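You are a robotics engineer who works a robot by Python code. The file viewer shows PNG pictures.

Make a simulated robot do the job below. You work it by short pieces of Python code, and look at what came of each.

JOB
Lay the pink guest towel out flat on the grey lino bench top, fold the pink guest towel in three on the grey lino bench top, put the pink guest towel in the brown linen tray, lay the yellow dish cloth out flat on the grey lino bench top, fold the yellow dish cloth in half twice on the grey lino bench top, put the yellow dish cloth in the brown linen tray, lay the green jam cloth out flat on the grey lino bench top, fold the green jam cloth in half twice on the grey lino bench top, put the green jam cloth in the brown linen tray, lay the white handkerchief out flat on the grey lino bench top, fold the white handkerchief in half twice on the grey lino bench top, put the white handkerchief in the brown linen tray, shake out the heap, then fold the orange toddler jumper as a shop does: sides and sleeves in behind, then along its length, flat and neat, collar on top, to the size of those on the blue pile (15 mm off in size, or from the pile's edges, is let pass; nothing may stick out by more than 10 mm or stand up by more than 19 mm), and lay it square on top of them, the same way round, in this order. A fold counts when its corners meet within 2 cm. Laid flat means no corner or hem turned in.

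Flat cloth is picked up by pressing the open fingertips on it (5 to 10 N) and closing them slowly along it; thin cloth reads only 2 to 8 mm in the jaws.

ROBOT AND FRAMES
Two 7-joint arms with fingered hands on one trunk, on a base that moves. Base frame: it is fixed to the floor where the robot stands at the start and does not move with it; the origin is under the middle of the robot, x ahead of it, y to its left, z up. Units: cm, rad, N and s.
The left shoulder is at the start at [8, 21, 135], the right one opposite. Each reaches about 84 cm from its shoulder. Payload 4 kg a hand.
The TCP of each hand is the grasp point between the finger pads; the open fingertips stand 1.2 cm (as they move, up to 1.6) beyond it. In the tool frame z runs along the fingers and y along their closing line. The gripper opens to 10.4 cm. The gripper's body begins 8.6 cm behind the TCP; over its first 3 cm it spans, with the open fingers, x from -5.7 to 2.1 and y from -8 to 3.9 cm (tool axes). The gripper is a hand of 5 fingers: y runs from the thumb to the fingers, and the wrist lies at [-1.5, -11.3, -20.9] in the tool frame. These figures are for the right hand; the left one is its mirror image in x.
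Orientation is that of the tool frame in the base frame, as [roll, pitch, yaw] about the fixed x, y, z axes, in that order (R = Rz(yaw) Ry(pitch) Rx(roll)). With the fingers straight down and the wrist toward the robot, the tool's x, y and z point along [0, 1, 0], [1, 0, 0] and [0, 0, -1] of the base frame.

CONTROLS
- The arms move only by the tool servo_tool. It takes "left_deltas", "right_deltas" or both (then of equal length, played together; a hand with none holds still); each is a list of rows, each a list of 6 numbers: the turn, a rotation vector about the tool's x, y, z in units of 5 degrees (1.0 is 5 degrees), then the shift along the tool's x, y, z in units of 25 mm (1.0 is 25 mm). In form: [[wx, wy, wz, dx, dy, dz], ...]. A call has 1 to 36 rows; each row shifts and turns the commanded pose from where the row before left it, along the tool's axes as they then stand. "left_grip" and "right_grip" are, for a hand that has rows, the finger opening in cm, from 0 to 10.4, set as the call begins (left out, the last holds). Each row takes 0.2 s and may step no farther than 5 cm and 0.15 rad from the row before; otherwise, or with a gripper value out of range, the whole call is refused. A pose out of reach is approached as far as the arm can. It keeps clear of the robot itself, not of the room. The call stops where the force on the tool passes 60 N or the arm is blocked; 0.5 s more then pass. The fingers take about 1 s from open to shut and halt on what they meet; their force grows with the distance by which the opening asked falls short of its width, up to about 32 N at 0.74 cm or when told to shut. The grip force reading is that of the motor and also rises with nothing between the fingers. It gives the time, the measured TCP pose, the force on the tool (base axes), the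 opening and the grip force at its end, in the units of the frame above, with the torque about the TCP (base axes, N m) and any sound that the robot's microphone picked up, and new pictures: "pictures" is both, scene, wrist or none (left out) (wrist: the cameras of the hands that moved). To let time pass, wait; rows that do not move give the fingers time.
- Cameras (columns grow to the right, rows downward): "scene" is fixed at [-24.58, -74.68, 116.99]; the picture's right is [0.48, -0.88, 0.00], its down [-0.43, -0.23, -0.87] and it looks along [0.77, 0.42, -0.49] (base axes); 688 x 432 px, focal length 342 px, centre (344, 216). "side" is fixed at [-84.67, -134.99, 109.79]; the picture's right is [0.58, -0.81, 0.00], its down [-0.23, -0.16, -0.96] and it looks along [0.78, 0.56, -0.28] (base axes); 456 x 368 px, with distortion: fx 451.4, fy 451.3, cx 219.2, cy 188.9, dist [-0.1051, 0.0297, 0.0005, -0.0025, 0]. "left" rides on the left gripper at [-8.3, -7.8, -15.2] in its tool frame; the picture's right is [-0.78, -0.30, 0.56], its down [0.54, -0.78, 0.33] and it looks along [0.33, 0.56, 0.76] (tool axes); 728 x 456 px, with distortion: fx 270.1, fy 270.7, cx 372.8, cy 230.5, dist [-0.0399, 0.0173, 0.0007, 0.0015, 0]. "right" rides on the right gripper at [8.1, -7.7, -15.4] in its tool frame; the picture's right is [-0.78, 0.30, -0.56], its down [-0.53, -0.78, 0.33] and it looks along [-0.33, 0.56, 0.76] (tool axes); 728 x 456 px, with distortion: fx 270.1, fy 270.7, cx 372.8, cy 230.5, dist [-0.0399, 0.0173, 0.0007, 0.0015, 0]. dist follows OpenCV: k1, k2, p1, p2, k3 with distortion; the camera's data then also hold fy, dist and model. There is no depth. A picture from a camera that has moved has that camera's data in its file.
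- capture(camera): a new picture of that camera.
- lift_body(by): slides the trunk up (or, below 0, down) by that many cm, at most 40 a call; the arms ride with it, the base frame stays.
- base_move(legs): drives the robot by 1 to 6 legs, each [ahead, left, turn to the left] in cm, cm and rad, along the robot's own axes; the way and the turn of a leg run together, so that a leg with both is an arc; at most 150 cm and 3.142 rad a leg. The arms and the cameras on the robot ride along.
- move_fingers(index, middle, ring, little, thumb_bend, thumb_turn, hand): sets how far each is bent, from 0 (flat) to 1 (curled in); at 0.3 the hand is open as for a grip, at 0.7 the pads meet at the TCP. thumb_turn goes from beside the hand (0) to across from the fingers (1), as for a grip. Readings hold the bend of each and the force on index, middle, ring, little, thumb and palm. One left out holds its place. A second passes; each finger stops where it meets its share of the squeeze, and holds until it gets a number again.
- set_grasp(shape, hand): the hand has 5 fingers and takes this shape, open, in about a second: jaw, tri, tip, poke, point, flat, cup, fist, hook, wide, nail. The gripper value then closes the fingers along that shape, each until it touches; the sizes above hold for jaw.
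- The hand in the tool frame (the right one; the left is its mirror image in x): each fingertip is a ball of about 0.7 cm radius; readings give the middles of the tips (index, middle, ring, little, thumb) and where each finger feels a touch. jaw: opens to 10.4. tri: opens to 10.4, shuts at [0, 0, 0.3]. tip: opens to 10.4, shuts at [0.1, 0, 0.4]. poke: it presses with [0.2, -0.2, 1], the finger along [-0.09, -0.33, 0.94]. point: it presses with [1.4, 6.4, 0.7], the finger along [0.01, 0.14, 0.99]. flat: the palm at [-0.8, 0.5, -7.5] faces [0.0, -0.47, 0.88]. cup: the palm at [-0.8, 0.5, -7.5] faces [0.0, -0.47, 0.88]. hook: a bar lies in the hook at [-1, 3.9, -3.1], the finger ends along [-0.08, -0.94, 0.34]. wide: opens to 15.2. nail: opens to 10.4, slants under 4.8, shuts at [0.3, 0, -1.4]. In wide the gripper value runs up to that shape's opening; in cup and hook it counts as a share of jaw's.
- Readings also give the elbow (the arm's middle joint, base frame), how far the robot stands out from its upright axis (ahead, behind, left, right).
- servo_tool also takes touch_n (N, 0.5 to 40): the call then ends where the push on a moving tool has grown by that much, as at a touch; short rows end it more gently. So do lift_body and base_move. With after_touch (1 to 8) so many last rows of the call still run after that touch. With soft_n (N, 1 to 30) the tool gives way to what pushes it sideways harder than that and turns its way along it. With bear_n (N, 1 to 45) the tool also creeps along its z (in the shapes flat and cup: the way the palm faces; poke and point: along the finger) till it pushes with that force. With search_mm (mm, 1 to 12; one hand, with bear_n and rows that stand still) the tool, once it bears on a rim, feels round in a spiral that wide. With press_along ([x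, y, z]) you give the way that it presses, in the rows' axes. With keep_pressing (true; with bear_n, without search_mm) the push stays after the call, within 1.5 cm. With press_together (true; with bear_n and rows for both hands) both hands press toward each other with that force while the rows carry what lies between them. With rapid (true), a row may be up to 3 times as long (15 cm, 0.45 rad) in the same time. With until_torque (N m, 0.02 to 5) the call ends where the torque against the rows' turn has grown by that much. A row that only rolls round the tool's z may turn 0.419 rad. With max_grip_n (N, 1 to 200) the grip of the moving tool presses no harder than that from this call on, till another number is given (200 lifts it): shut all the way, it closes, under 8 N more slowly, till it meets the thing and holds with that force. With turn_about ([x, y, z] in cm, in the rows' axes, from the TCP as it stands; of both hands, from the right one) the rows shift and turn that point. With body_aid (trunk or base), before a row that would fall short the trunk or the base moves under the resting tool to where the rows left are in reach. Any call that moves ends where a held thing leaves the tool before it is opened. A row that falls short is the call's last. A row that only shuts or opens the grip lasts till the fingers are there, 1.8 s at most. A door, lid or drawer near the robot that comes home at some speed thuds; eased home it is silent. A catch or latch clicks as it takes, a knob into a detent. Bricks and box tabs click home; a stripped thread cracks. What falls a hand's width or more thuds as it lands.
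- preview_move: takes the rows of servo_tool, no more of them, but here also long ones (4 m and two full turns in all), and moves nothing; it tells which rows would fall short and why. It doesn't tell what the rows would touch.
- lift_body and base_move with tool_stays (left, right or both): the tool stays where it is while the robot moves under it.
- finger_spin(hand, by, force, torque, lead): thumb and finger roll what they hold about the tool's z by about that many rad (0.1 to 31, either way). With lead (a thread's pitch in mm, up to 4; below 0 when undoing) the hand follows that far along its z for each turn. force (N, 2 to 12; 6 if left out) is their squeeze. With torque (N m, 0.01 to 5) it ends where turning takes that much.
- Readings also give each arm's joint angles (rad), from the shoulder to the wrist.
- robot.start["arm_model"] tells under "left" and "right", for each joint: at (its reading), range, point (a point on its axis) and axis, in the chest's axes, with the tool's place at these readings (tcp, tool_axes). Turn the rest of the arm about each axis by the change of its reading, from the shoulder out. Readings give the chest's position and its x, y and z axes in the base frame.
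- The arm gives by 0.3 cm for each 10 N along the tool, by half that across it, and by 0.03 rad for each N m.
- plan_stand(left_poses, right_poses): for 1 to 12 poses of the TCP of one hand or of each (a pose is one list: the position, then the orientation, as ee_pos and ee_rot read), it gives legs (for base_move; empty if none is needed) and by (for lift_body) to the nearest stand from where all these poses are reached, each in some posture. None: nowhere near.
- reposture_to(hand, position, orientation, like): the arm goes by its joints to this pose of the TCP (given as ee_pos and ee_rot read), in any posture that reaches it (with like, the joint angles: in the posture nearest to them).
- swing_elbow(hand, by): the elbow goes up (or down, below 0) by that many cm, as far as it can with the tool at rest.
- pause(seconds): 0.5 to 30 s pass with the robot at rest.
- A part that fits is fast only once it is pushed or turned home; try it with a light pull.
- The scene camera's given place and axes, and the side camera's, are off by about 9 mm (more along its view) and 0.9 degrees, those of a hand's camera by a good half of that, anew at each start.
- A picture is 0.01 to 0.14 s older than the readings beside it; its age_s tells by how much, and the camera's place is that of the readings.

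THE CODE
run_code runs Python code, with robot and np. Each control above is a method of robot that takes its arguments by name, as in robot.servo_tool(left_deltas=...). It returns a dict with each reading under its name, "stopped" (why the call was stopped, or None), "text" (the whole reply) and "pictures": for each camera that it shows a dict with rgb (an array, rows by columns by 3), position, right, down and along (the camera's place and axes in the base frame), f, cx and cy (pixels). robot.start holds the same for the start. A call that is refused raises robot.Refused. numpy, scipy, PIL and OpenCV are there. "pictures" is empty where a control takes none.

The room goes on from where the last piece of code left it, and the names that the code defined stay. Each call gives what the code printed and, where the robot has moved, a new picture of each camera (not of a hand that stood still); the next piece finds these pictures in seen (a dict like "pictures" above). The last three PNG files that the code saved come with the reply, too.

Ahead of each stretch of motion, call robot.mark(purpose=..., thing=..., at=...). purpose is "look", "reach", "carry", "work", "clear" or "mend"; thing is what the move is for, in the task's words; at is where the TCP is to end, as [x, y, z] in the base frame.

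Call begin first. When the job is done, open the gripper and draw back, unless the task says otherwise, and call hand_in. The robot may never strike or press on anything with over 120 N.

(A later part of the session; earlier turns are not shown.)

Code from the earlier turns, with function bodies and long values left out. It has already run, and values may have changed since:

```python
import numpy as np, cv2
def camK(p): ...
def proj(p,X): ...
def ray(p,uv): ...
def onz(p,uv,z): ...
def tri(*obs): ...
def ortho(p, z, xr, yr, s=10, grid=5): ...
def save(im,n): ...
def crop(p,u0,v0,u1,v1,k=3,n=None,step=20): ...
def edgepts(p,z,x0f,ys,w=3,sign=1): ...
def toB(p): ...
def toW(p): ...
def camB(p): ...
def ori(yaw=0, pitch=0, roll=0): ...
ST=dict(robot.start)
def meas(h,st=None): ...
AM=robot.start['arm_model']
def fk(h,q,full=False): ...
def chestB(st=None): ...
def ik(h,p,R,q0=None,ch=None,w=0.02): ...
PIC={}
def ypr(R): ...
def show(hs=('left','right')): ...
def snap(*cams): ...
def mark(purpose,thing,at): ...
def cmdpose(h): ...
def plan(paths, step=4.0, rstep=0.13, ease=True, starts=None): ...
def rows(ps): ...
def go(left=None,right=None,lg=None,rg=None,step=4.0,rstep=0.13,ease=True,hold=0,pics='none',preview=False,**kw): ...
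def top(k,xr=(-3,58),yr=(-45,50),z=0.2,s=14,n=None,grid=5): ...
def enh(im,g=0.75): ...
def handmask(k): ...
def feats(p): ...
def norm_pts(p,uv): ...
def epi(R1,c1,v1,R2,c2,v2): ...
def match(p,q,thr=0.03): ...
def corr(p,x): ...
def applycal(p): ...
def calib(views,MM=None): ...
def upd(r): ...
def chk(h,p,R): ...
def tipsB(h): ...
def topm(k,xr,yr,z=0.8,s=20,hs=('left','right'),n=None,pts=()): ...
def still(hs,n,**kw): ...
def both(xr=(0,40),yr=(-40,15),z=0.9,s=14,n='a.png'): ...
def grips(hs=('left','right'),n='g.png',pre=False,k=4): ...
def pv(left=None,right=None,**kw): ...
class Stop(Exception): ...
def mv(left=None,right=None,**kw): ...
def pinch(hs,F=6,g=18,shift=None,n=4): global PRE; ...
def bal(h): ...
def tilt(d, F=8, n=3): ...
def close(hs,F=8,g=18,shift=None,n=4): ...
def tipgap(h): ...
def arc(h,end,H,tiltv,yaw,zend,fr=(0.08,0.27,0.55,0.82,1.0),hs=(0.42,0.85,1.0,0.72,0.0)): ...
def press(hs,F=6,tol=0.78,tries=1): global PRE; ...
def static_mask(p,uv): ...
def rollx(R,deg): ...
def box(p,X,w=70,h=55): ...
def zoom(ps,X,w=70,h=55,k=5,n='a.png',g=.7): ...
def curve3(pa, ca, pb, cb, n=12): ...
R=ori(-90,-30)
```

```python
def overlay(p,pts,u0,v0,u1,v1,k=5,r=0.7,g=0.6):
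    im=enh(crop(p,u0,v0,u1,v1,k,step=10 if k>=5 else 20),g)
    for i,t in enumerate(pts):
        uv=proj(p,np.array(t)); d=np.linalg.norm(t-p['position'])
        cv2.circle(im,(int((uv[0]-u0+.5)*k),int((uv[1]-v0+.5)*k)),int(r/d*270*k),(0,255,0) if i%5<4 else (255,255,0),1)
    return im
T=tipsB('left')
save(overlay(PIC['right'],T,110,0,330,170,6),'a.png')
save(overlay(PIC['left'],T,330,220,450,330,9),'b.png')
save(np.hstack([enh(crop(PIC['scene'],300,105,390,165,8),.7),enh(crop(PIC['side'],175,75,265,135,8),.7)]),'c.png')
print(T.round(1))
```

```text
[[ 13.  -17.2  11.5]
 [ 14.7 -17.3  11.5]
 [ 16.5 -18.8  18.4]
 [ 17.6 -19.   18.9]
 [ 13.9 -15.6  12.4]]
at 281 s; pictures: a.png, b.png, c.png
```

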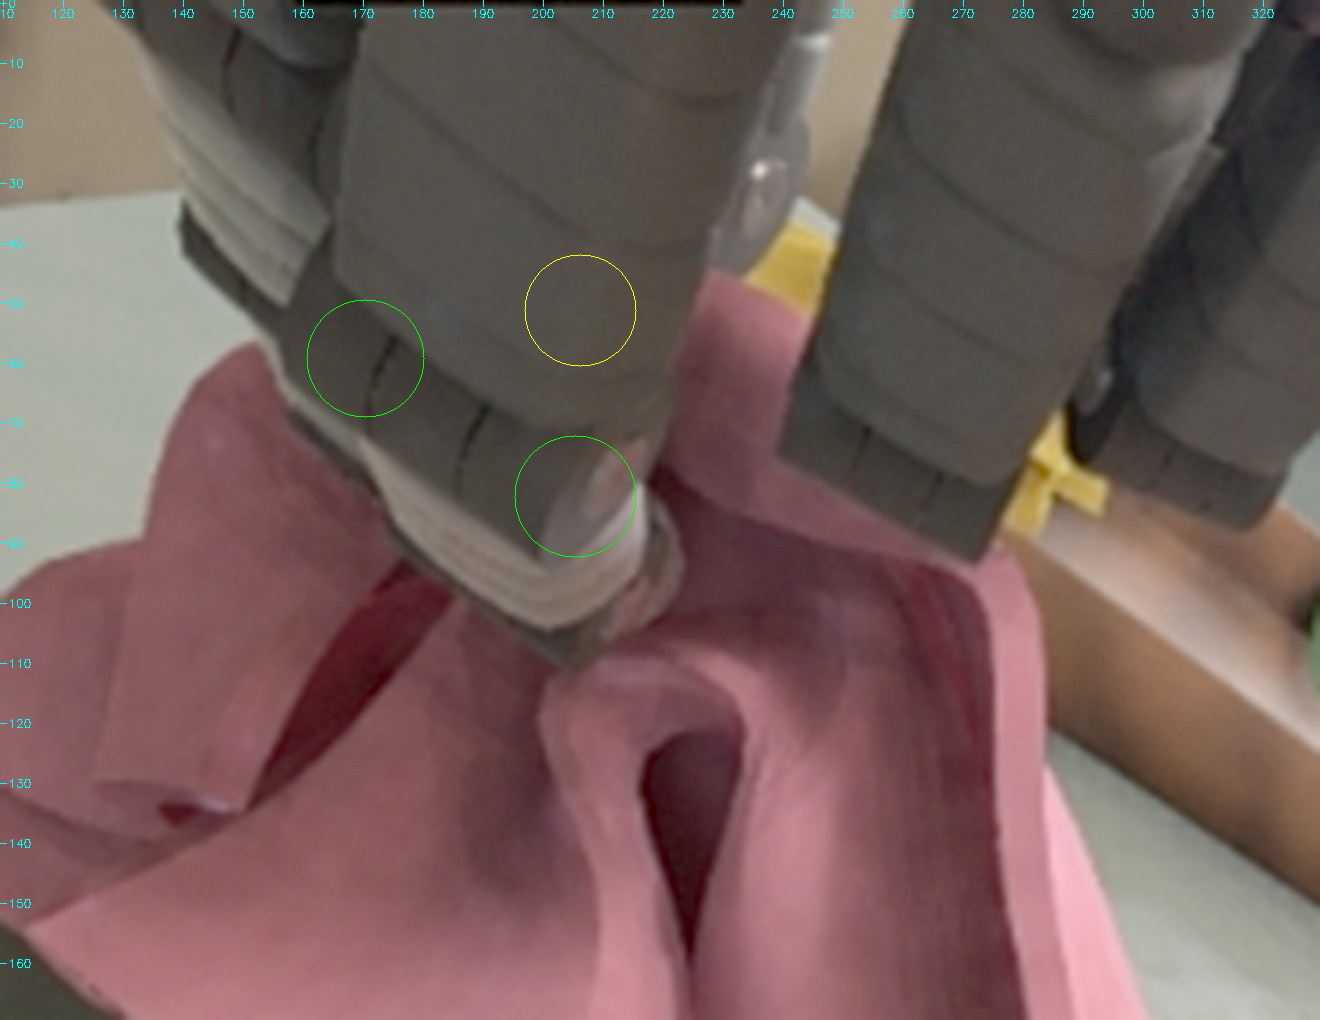

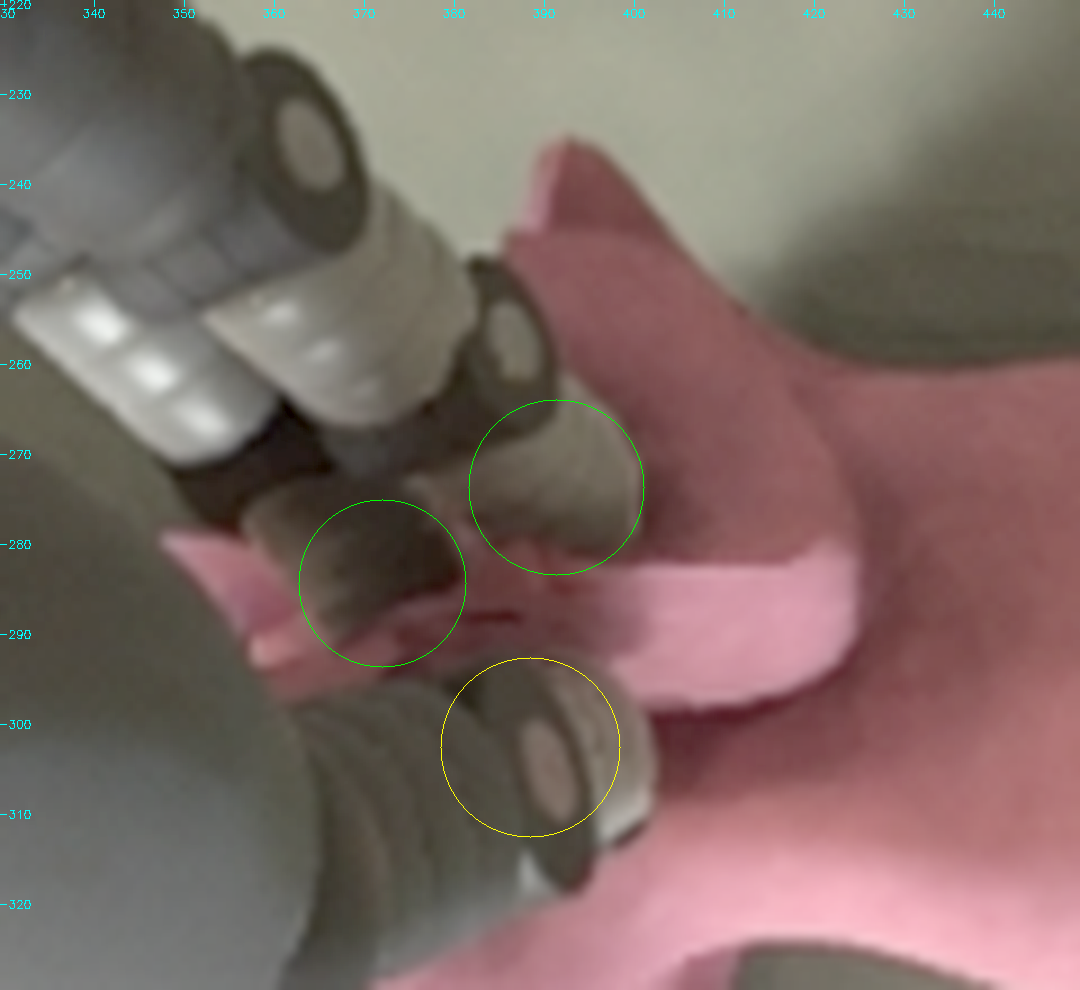

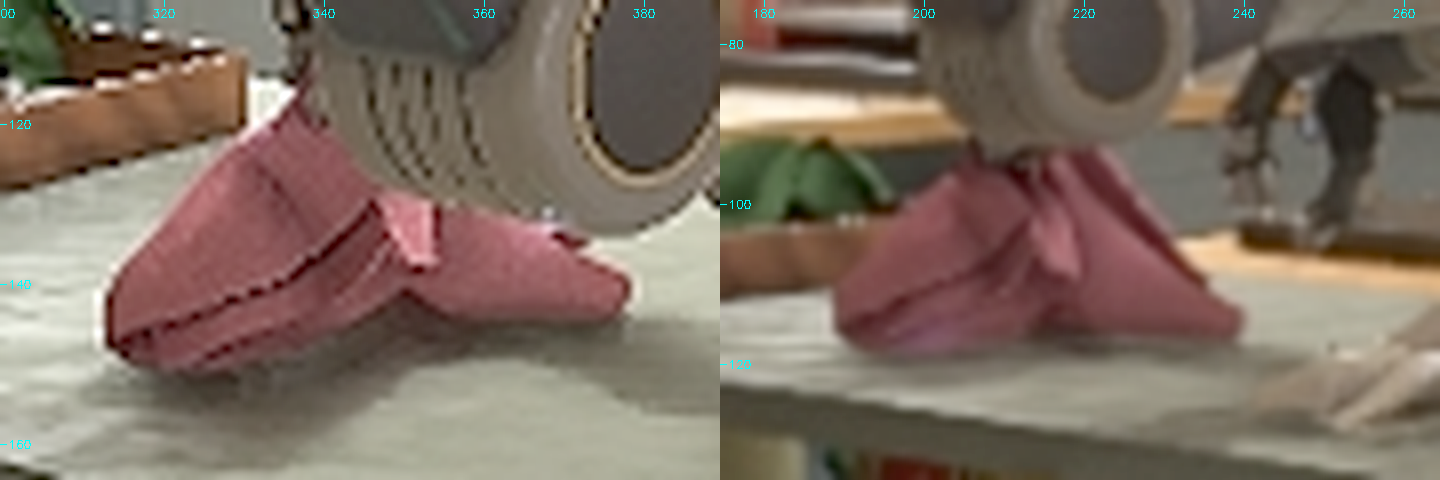

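```python
P1={k:PIC[k] for k in PIC}
for z in (2.5,3.5,4.5): print(z,onz(P1['right'],(310.5,277),z).round(1), onz(P1['right'],(307,312),z-2.5).round(1))
mark('mend','pink guest towel',[25,-23,5.6])
mv(right=[([24.8,-23.3,5.6],ori(85,30))],step=2.5,rg=4.0)
snap('left','right'); show(['right'])
save(overlay(PIC['right'],tipsB('right'),200,100,440,360,4,g=.7),'a.png')
```

```text
2.5 [ 26.5 -19.    2.5] [ 27.7 -20.6   0. ]
3.5 [ 26.  -20.    3.5] [ 27.2 -21.3   1. ]
4.5 [ 25.5 -20.9   4.5] [ 26.7 -22.    2. ]
right p [ 24.79 -23.32   5.59] ypr [85.  30.2  0.1] F [ 0.4 -0.4  0.5] gap 4.01 gf 0.1 ff [0.0, 0.0, 0.0, 0.0, 0.1, 0.0] elb [ -5. -37.  16.]
at 282 s; pictures: scene, right, side, a.png
```

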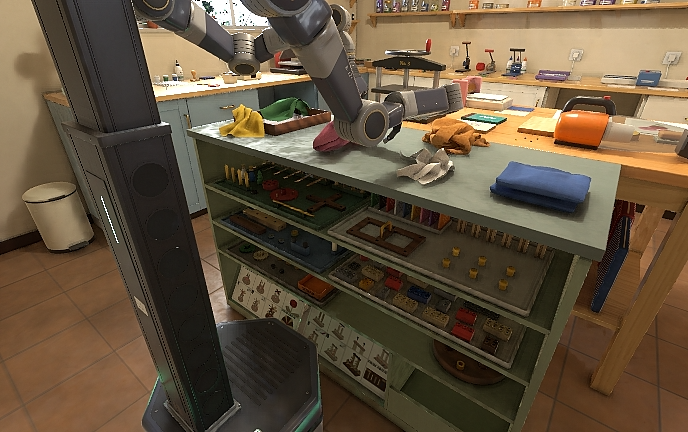

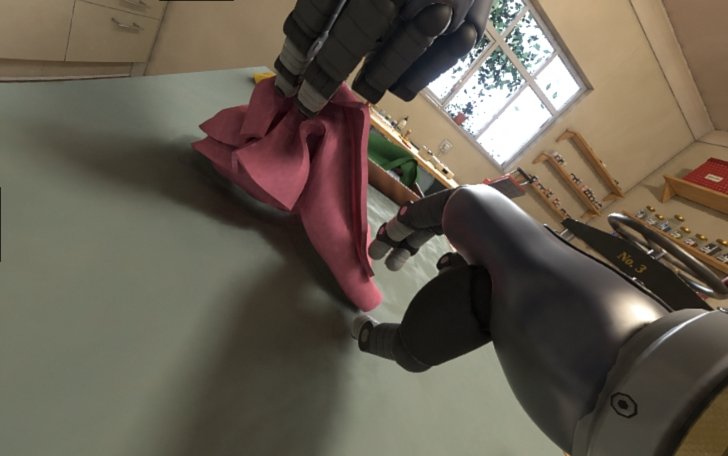

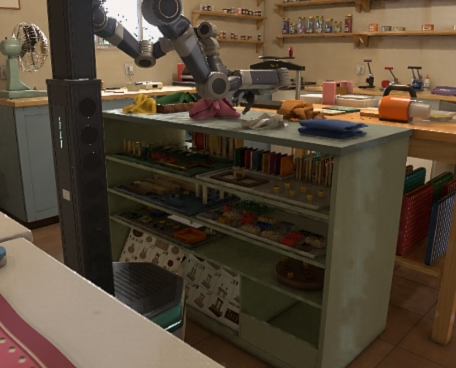

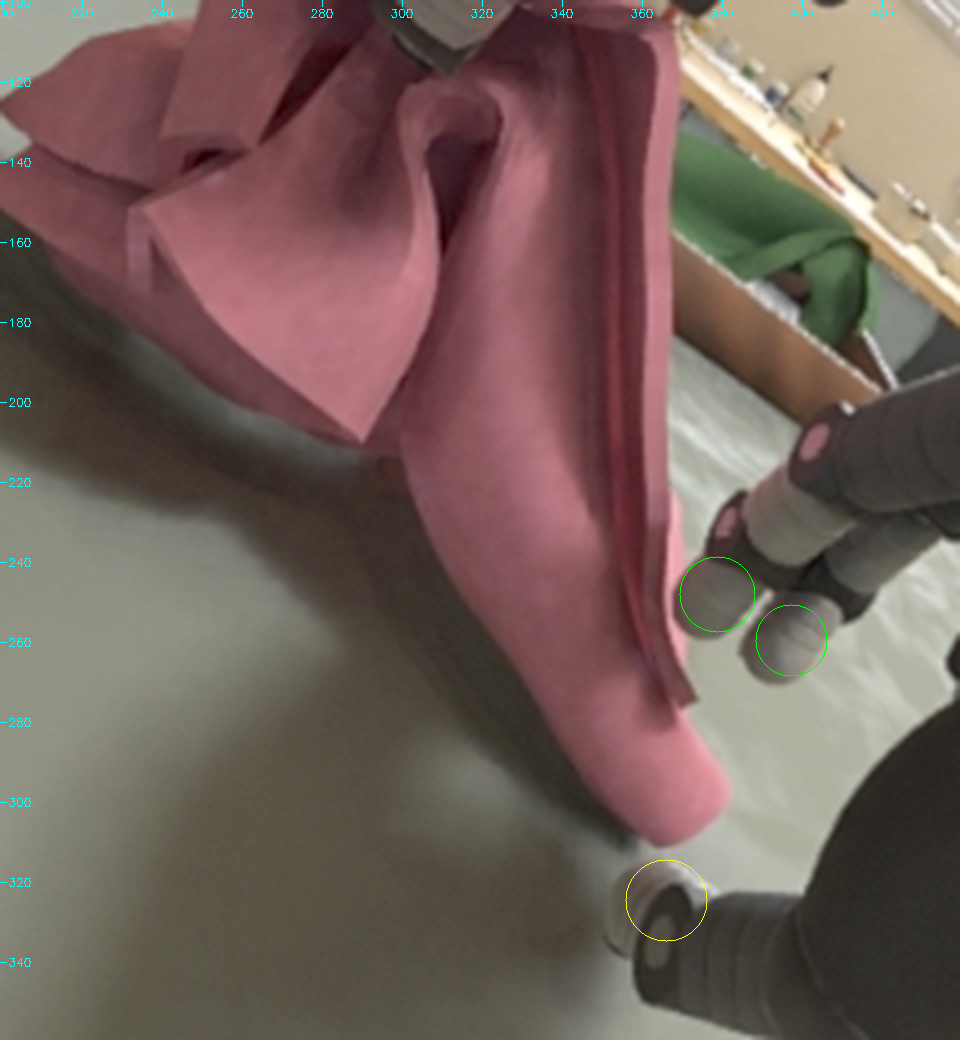

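```python
A=P1['right'];B=PIC['right']
for n,a,b in [('far',(310.5,277),(373,274)),('rollend',(324,295),(382,298)),('rollend2',(305,312),(365,311)),('creaseNear',(211,211),(290,210)),('nearcorner',(126,131),(240,133)),('nc2',(151,134),(264,136))]:
    print(n,*tri((A,a),(B,b)))
hemA=[(284,130),(288,170),(293,205),(298,235),(303,260),(310.5,277)]
hemB=[(369,110),(367,140),(367,180),(367,220),(367,245),(369,262),(373,274)]
print(curve3(A,hemA,B,hemB,7).round(1))
print(tipsB('right').round(1))
```

```text
far [ 25.63891528 -20.50073246   4.14125448] [0.09, 0.09]
rollend [ 28.00716014 -20.27054811   2.35609195] [0.07, 0.07]
rollend2 [ 26.90455861 -21.54844962   1.2910721 ] [0.03, 0.03]
creaseNear [ 17.74376529 -18.31086147   4.19717364] [0.04, 0.04]
nearcorner [ 12.50644778 -18.75485421   7.39896825] [0.07, 0.07]
nc2 [ 13.78190548 -19.39847069   8.374202  ] [0.03, 0.03]
[[ 19.2 -17.8  11.8]
 [ 20.  -18.2  10.7]
 [ 20.9 -18.7   9.5]
 [ 21.9 -19.1   8.2]
 [ 23.  -19.3   6.7]
 [ 24.3 -19.8   5.2]
 [ 25.6 -20.5   4.1]]
[[ 24.1 -20.8   6.6]
 [ 25.9 -20.9   6.6]
 [ 27.  -26.9  10.1]
 [ 28.  -27.4  10.6]
 [ 24.6 -25.6   3.9]]
at 282 s; pictures: none, as the robot has not moved
```

```python
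def tcp_for(h,i,X,R): return np.array(X,float)-R@np.array(ST[h+'_fingertips'][i])
R=ori(80,33)
w=[(tcp_for('right',4,X,R),R) for X in [(23.3,-22.6,5.0),(23.0,-20.3,4.8),(23.1,-18.6,5.0),(24.6,-18.4,6.3)]]
print([p.round(1) for p,_ in w])
mark('mend','pink guest towel',w[-1][0])
mv(right=w,step=1.3,hold=1)
snap('left','right'); show(['right'])
save(overlay(PIC['right'],tipsB('right'),260,180,460,400,5,g=.7),'a.png')
```

```text
[array([ 23.7, -20.5,   6.8]), array([ 23.4, -18.2,   6.6]), array([ 23.5, -16.5,   6.8]), array([ 25. , -16.3,   8.1])]
right p [ 24.96 -16.16   8.2 ] ypr [80.1 33.1 -0.1] F [-0.  -0.5  0.4] gap 4.01 gf 0.1 ff [0.0, 0.0, 0.0, 0.1, 0.0, 0.1] elb [ -7. -34.  14.]
at 285 s; pictures: scene, right, side, a.png
```

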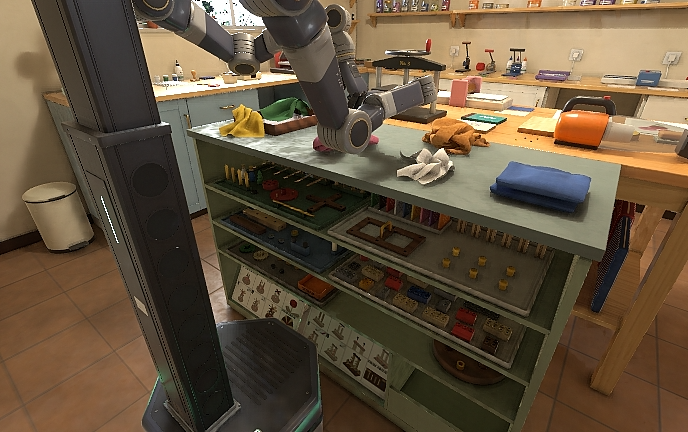

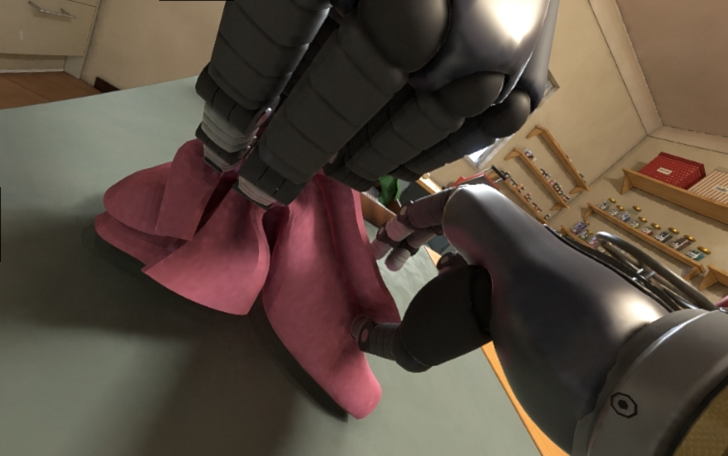

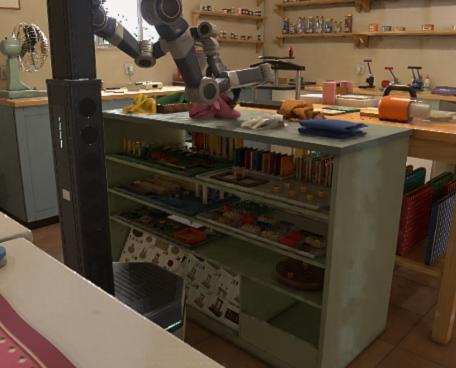

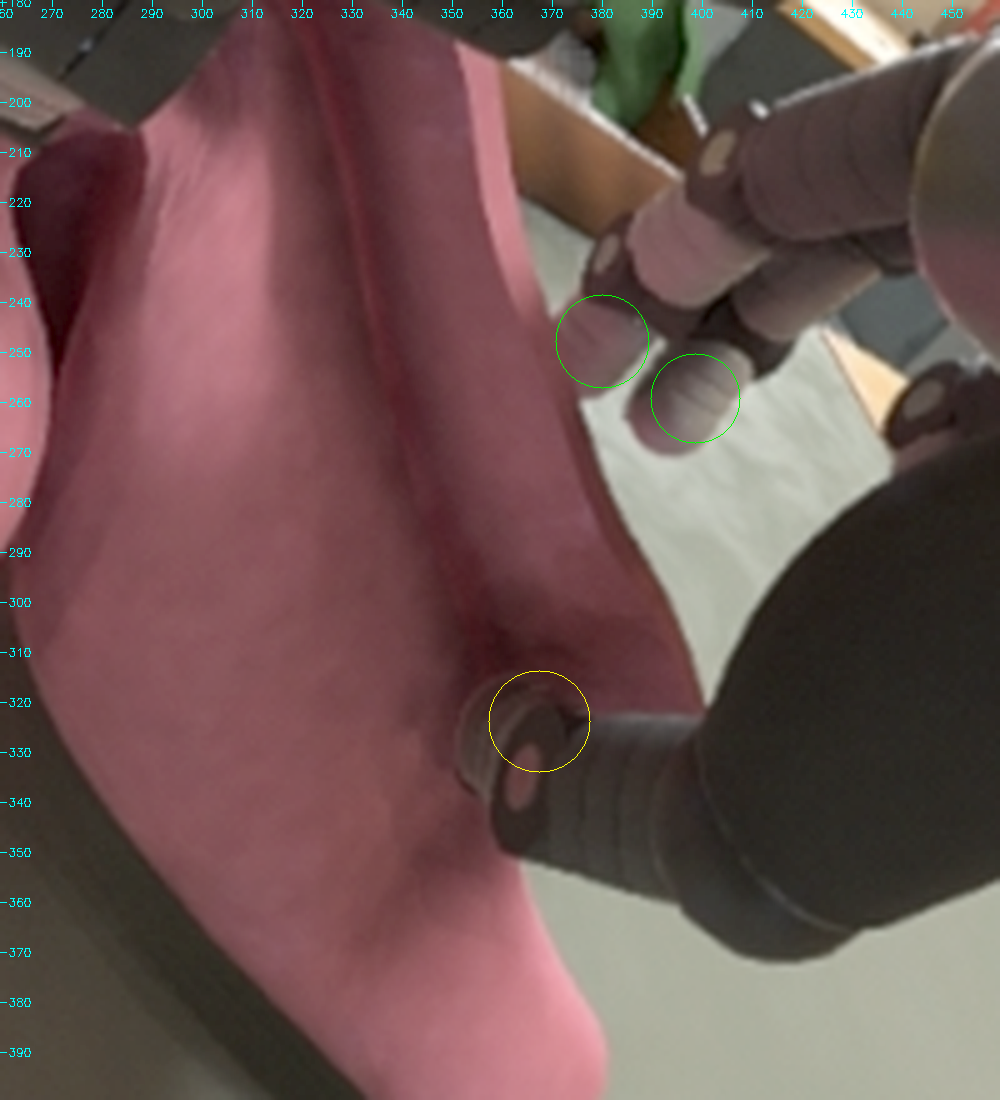

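```python
p=meas('right')[0]
go(right=[(p+[0.3,-1.0,-0.25],R)],rg=0,max_grip_n=7,hold=3,step=0.5)
show(['right']); print(tipgap('right'))
snap('right')
save(overlay(PIC['right'],tipsB('right'),260,180,460,400,5,g=.7),'a.png')
```

```text
right p [ 25.32 -17.32   7.81] ypr [80.1 33.1 -0.1] F [-0.   1.6 -0.2] gap 0.0 gf 6.6 ff [0.0, 0.0, 0.0, 0.1, 0.0, 0.1] elb [ -6. -34.  15.]
[1.57, 1.7]
at 287 s; pictures: scene, right, side, a.png
```

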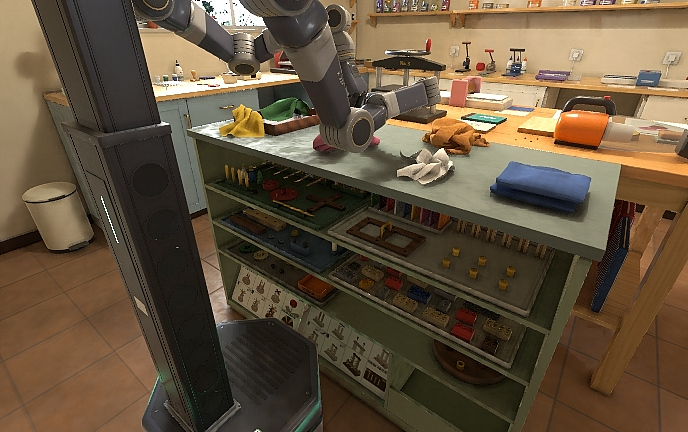

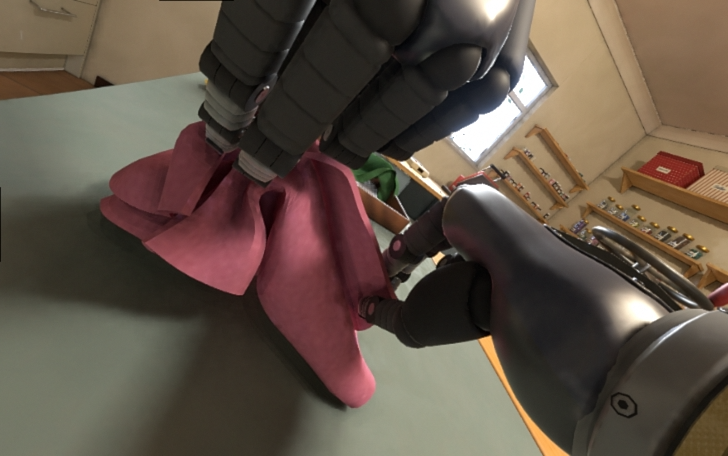

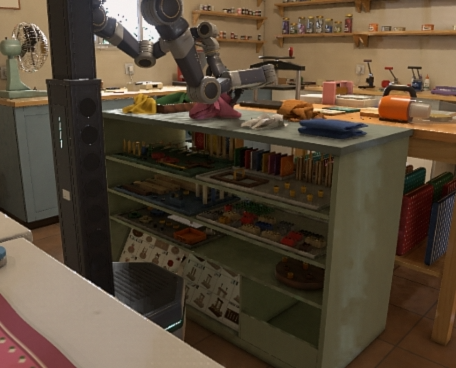

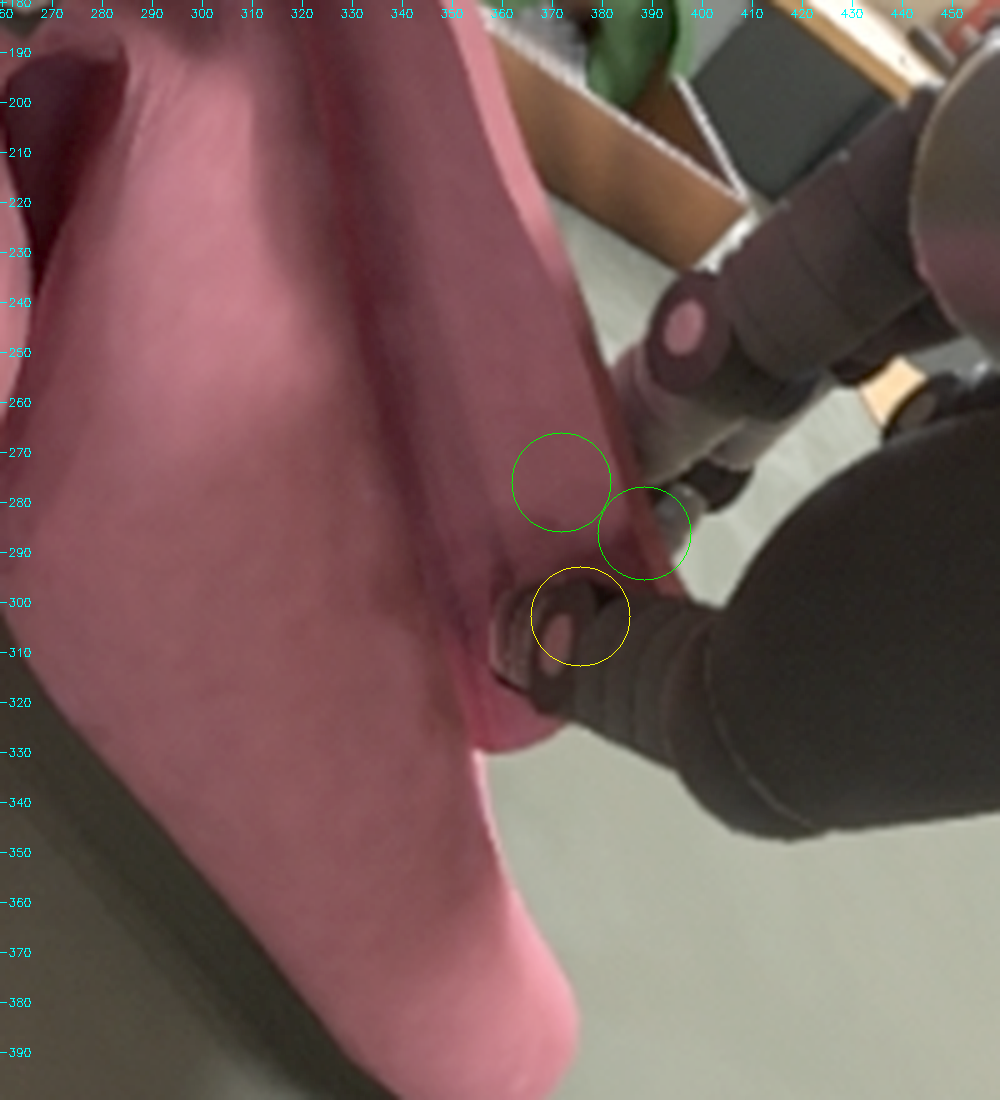

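```python
mark('mend','pink guest towel',[25,-16,34])
pl_,Rl=meas('left'); pr,Rr=meas('right')
go(left=[(pl_+[0,0,0.3],Rl)],lg=4.5,hold=2)
r=mv(left=[([10.5,-14,15],ori(-85,-12)),([8,-6,18],ori(-65,5))],right=[(pr+[0.7,-0.5,3],Rr),([25,-17,34],ori(70,25))],max_grip_n=10,hold=3)
show(); print(tipgap('right'))
snap('left','right','side','scene')
save(enh(crop(PIC['left'],130,0,430,300,3),.7),'a.png')
save(np.hstack([enh(crop(PIC['scene'],290,30,410,160,6),.7),enh(crop(PIC['side'],160,5,280,135,6),.7)]),'c.png')
```

```text
left p [ 7.99 -6.28 17.77] ypr [-64.9   5.2   0.2] F [ 0.5 -0.2 -0.8] gap 4.46 gf 0.0 ff [0.0, 0.0, 0.0, 0.0, 0.0, 0.1] elb [-9. 25. 18.]
right p [ 24.84 -16.96  34.16] ypr [70.4 24.7  0. ] F [ 0.2 -0.2 -1. ] gap 0.0 gf 9.9 ff [0.0, 0.1, 0.0, 0.0, 0.0, 0.0] elb [  3. -34.  23.]
[1.48, 1.51]
at 293 s; pictures: scene, right, left, side, a.png, c.png
```

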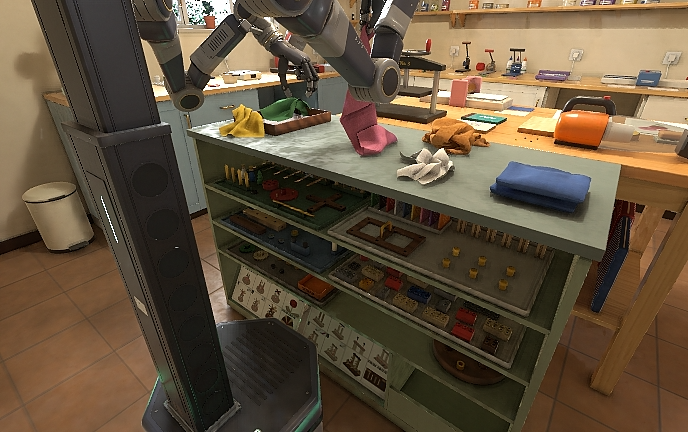

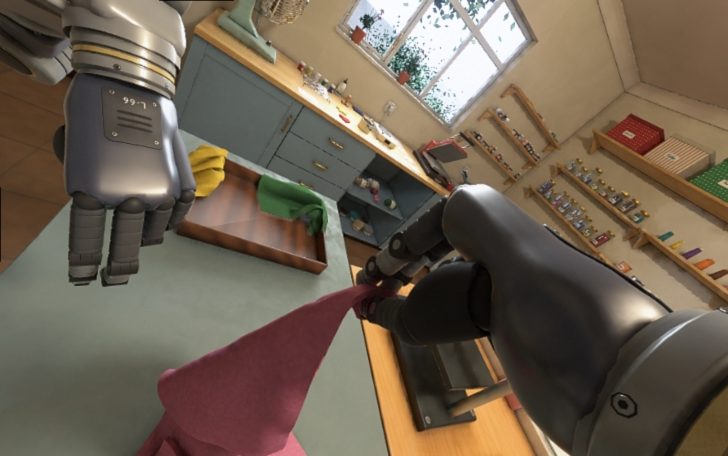

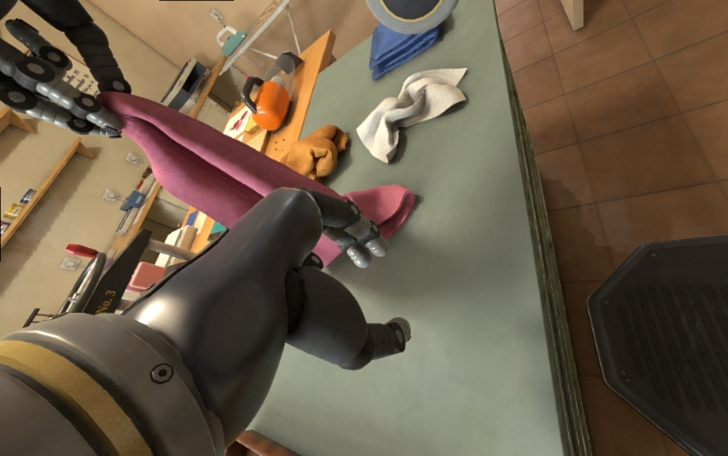

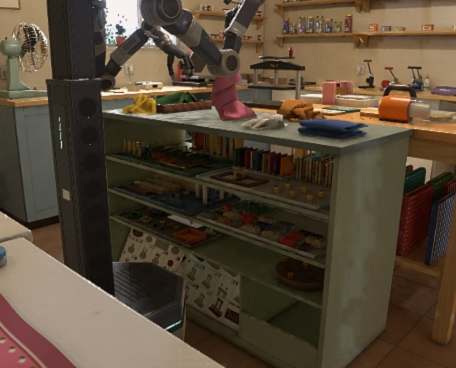

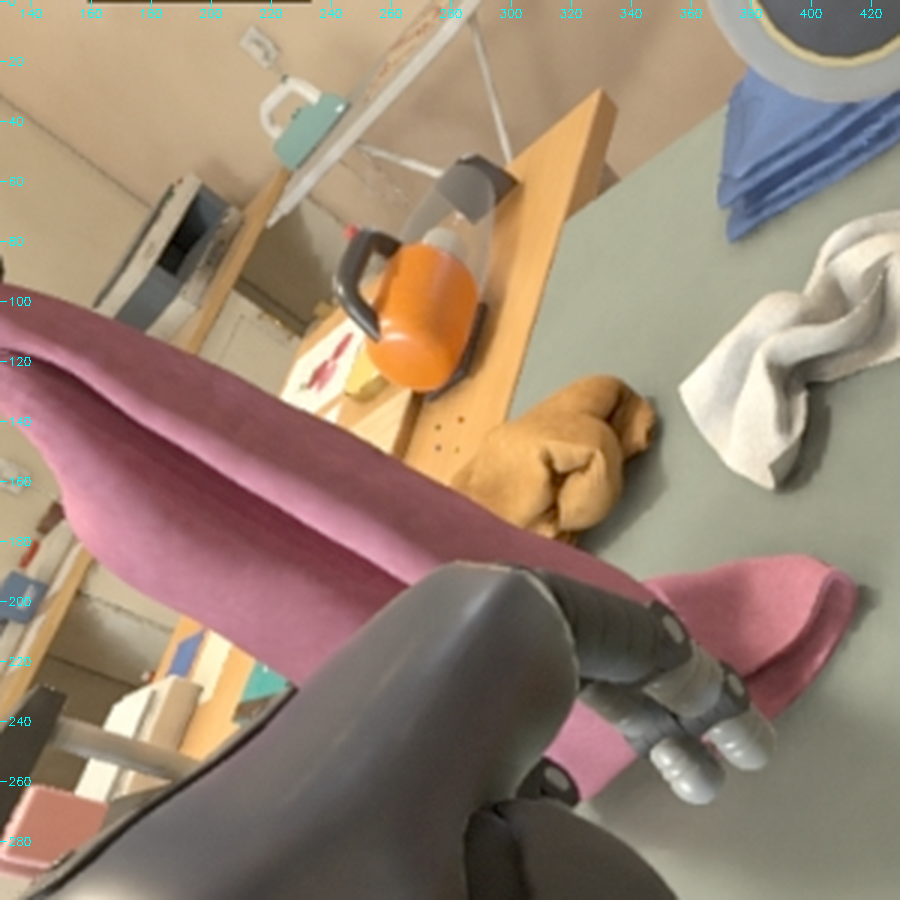

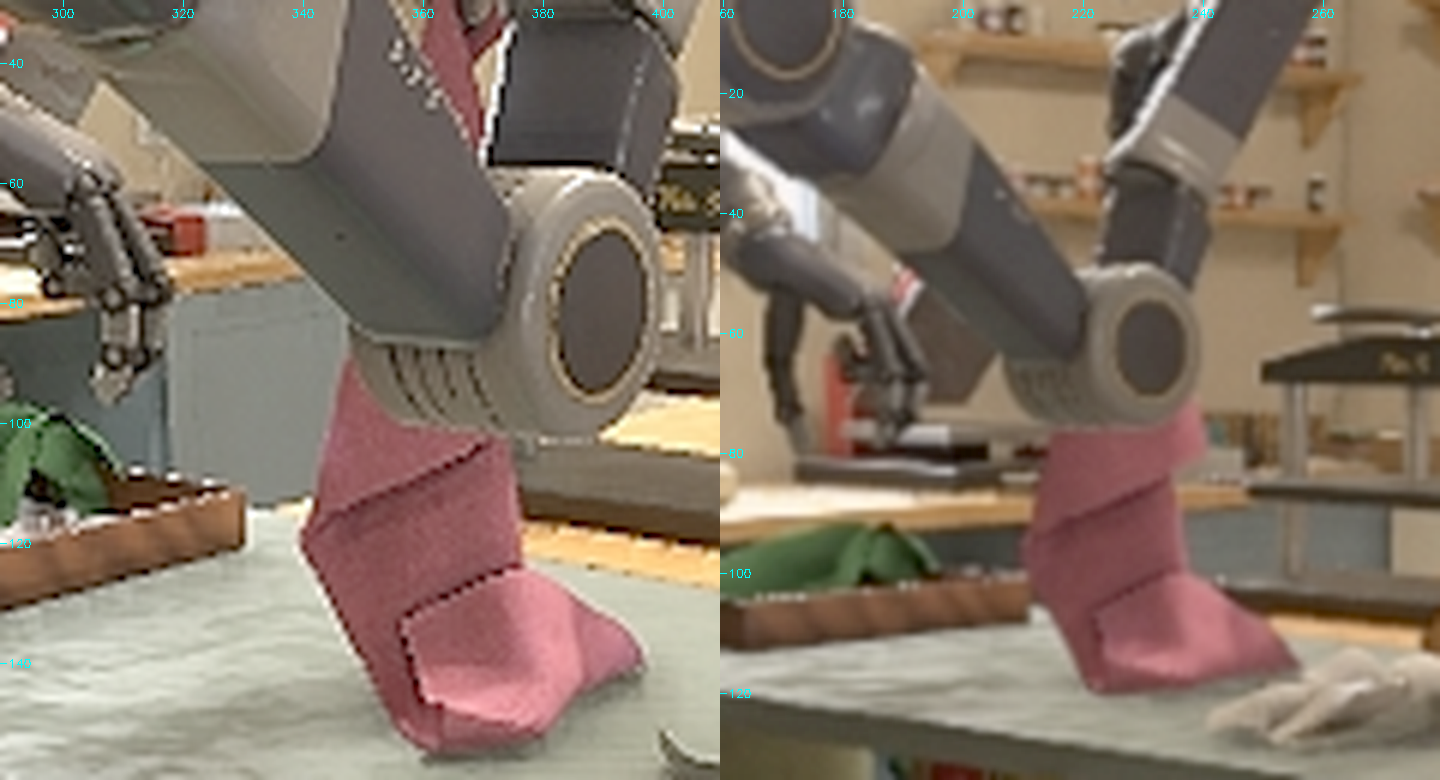

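```python
print(np.array(AM['right']['range']).round(2).tolist()); print(np.array(AM['right']['axis']).round(2).tolist()); print(np.array(AM['right']['point']).round(1).tolist())
print(np.array(ST['right_joint angles']).round(2),np.array(ST['left_joint angles']).round(2))
c,C=chestB()
def chk2(h,p,R,dz=0):
    q,e,pts=ik(h,p,R,ch=(c+[0,0,dz],C)); rg=np.array(AM[h]['range']); m=np.minimum(q-rg[:,0],rg[:,1]-q)
    print(h,np.round(p,0),ypr(R).round(0),'err %.1f'%e,'elbow',pts[3].round(0),'q',q.round(2),'margin %.2f j%d'%(m.min(),m.argmin()))
for yaw in (-60,-40,-20,0,110,130,150):
    chk2('right',[25,-10,50],ori(yaw,25),15)
for yaw in (-120,-100,0,30,50,70,90):
    chk2('left',[25,0,28],ori(yaw,25),15)
save(enh(crop(PIC['right'],120,260,420,456,4),.6),'a.png')
```

```text
[[-1.87, 1.87], [-1.15, 2.16], [-2.57, 2.57], [0.03, 2.57], [-2.86, 2.86], [-2.01, 2.01], [-3.0, 3.0]]
[[0.0, -0.0, -1.0], [-0.81, -0.58, -0.0], [0.19, -0.27, -0.94], [-0.83, -0.55, -0.01], [0.33, -0.52, 0.78], [-0.46, -0.82, -0.35], [0.6, -0.0, -0.8]]
[[7.9, -20.9, 6.9], [7.9, -20.9, -0.1], [9.6, -23.3, -8.6], [12.6, -27.3, -29.1], [14.9, -31.1, -20.3], [21.7, -41.8, -4.3], [25.9, -41.8, -9.9]]
[ 0.12  1.05 -0.04  1.43  1.1  -1.79 -0.65] [ 0.74  0.73 -1.1   2.12  1.04 -1.54 -0.17]
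right [ 25 -10  50] [-60.  25.   0.] err 0.0 elbow [-5. -9. 46.] q [-0.9   1.32  0.24  0.87 -1.51 -1.96  1.08] margin 0.05 j5
right [ 25 -10  50] [-40.  25.   0.] err 0.0 elbow [ -1. -16.  41.] q [-0.66  1.15 -0.25  1.26 -0.97 -2.    0.86] margin 0.01 j5
right [ 25 -10  50] [-20.  25.   0.] err 0.0 elbow [ -1. -18.  38.] q [-0.58  1.04 -0.24  1.55 -0.75 -1.86  0.61] margin 0.14 j5
right [ 25 -10  50] [ 0. 25.  0.] err 0.0 elbow [  2. -26.  38.] q [-0.27  1.02 -0.46  1.75 -0.24 -1.81  0.54] margin 0.20 j5
right [ 25 -10  50] [110.  25.   0.] err 0.0 elbow [  7. -31.  49.] q [-0.02  1.42 -0.16  0.63  1.39 -1.97 -1.23] margin 0.04 j5
right [ 25 -10  50] [130.  25.   0.] err 2.0 elbow [  8. -33.  61.] q [-0.03  1.74 -1.75  0.2   2.86 -2.01 -1.69] margin 0.00 j4
right [ 25 -10  50] [150.  25.   0.] err 7.7 elbow [  7. -34.  62.] q [ 0.02  1.78 -1.81  0.42  2.86 -2.01 -1.85] margin 0.00 j5
left [25  0 28] [-120.   25.    0.] err 0.0 elbow [ 6. 17. 46.] q [ 0.16  1.3  -0.93  0.16  1.85 -1.96 -2.01] margin 0.05 j5
left [25  0 28] [-100.   25.    0.] err 0.0 elbow [ 0. 25. 41.] q [ 0.5   1.1  -1.03  0.78  1.95 -1.59 -1.58] margin 0.41 j5
left [25  0 28] [ 0. 25.  0.] err 0.0 elbow [-14.  18.  27.] q [ 0.61  0.4  -1.12  1.89 -0.24 -1.15  0.65] margin 0.68 j3
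left [25  0 28] [30. 25. -0.] err 0.0 elbow [-7. 15. 29.] q [ 0.17  0.58 -1.01  1.67 -0.56 -1.68  1.2 ] margin 0.33 j5
left [25  0 28] [50. 25.  0.] err 0.0 elbow [-5.  8. 30.] q [-0.19  0.65 -0.67  1.4  -0.74 -1.9   1.35] margin 0.11 j5
left [25  0 28] [70. 25. -0.] err 0.0 elbow [-4.  1. 33.] q [-0.5   0.79 -0.23  1.06 -0.98 -2.01  1.5 ] margin 0.00 j5
left [25  0 28] [90. 25.  0.] err 0.0 elbow [-3. -6. 39.] q [-0.71  1.04  0.42  0.63 -1.42 -2.01  1.74] margin 0.00 j5
at 293 s; pictures: a.png
```

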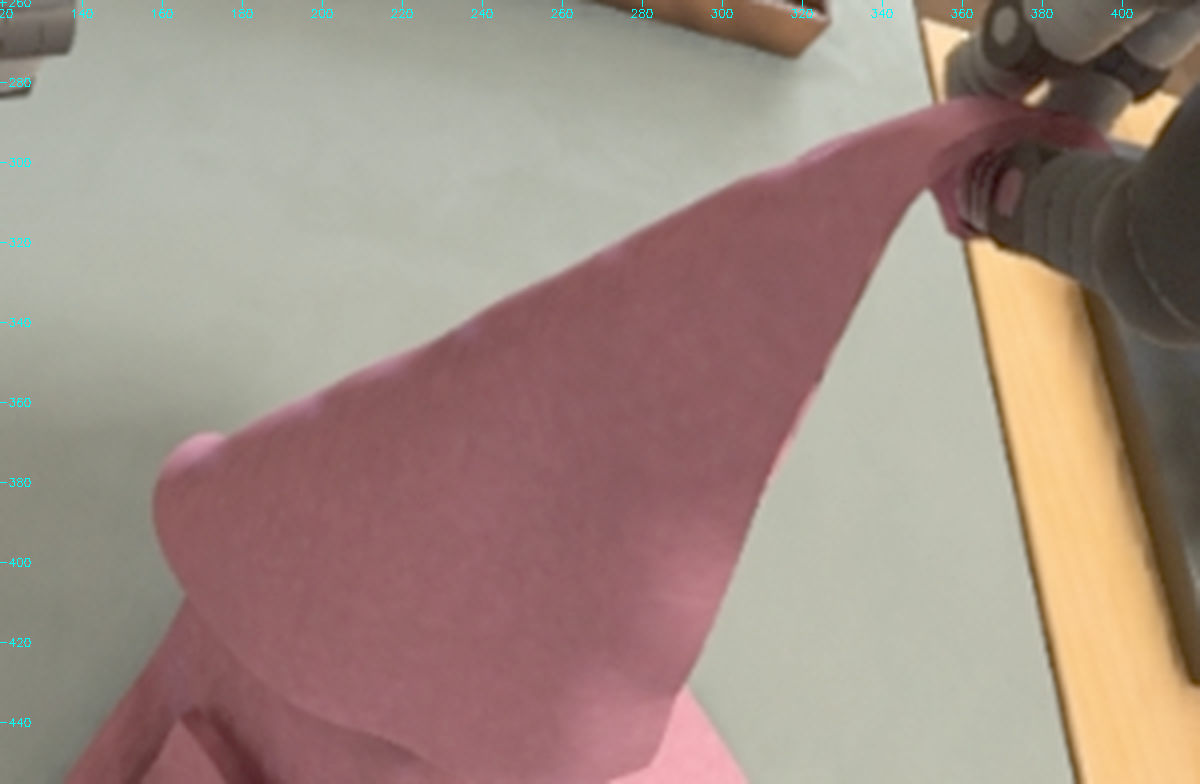

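```python
print(tri((PIC['right'],(284,449)),(PIC['side'],(239,79))))
mark('mend','pink guest towel',[32,-11,53])
upd(robot.lift_body(by=17)); show()
mv(left=[([15,-2,29],ori(-15,45))],right=[([32,-11,53.5],ori(-5,25))],hold=6)
show()
snap('left','right','side','scene')
```

```text
(array([ 26.82674957, -22.03534813,  15.0365348 ]), [0.61, 0.61])
left p [ 7.98 -6.17 34.96] ypr [-64.9   5.2   0.2] F [-0.3  0.5  0.2] gap 4.46 gf 0.1 ff [0.0, 0.1, 0.1, 0.0, 0.0, 0.0] elb [-9. 25. 34.]
right p [ 24.97 -16.91  50.95] ypr [70.3 24.7 -0.1] F [-1.  -0.5 -0.6] gap 0.0 gf 9.9 ff [0.1, 0.0, 0.0, 0.1, 0.0, 0.0] elb [  3. -35.  41.]
left p [15.01 -2.12 29.01] ypr [-15.   44.9  -0. ] F [-0.7  0.8 -0.5] gap 4.46 gf 0.0 ff [0.1, 0.1, 0.0, 0.0, 0.1, 0.0] elb [-36.   3.  32.]
right p [ 31.86 -10.88  53.66] ypr [-5.1 24.7  0. ] F [-1.2 -0.1 -0.9] gap 0.0 gf 10.2 ff [0.1, 0.0, 0.1, 0.0, 0.1, 0.0] elb [  4. -26.  43.]
at 303 s; pictures: scene, right, left, side
```

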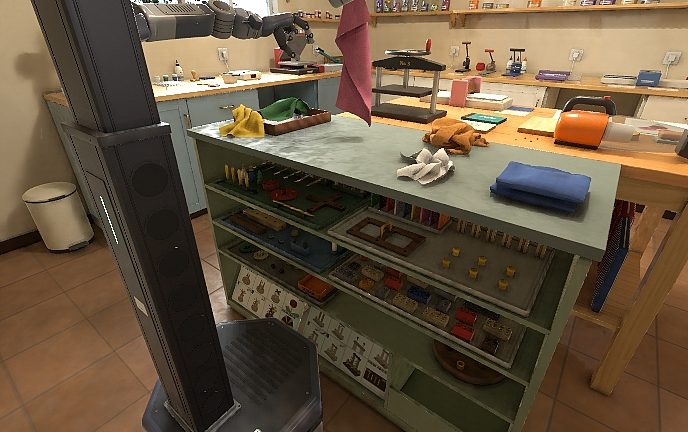

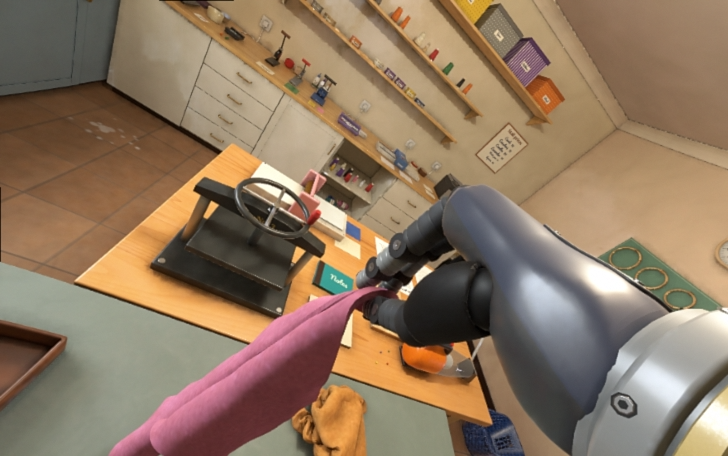

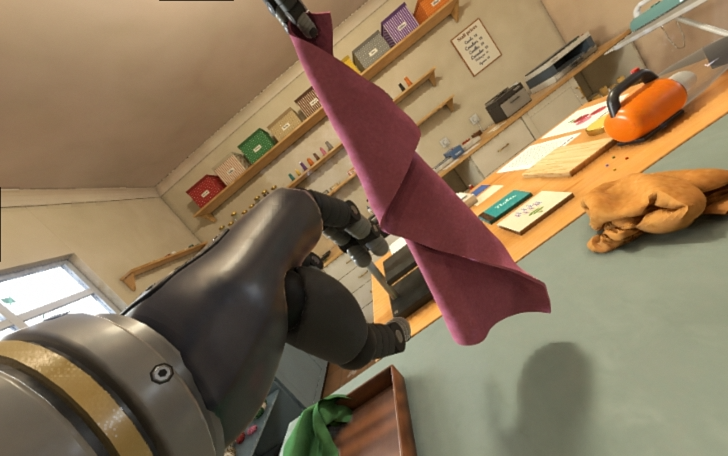

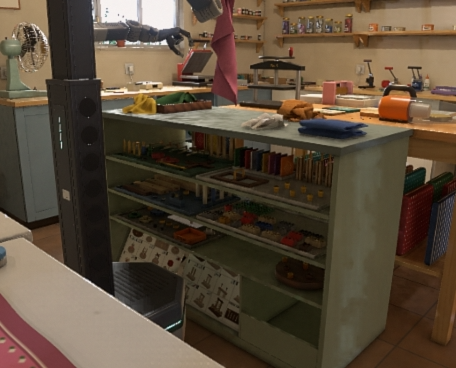

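```python
snap('left','right','side','scene')
save(enh(crop(PIC['left'],270,0,570,360,3),.6),'a.png')
save(np.hstack([enh(crop(PIC['scene'],310,0,400,135,7),.6),enh(crop(PIC['side'],185,0,275,135,7),.6)]),'c.png')
save(enh(crop(PIC['right'],100,260,420,456,4),.6),'b.png')
```

```text
at 305 s; pictures: a.png, c.png, b.png
```

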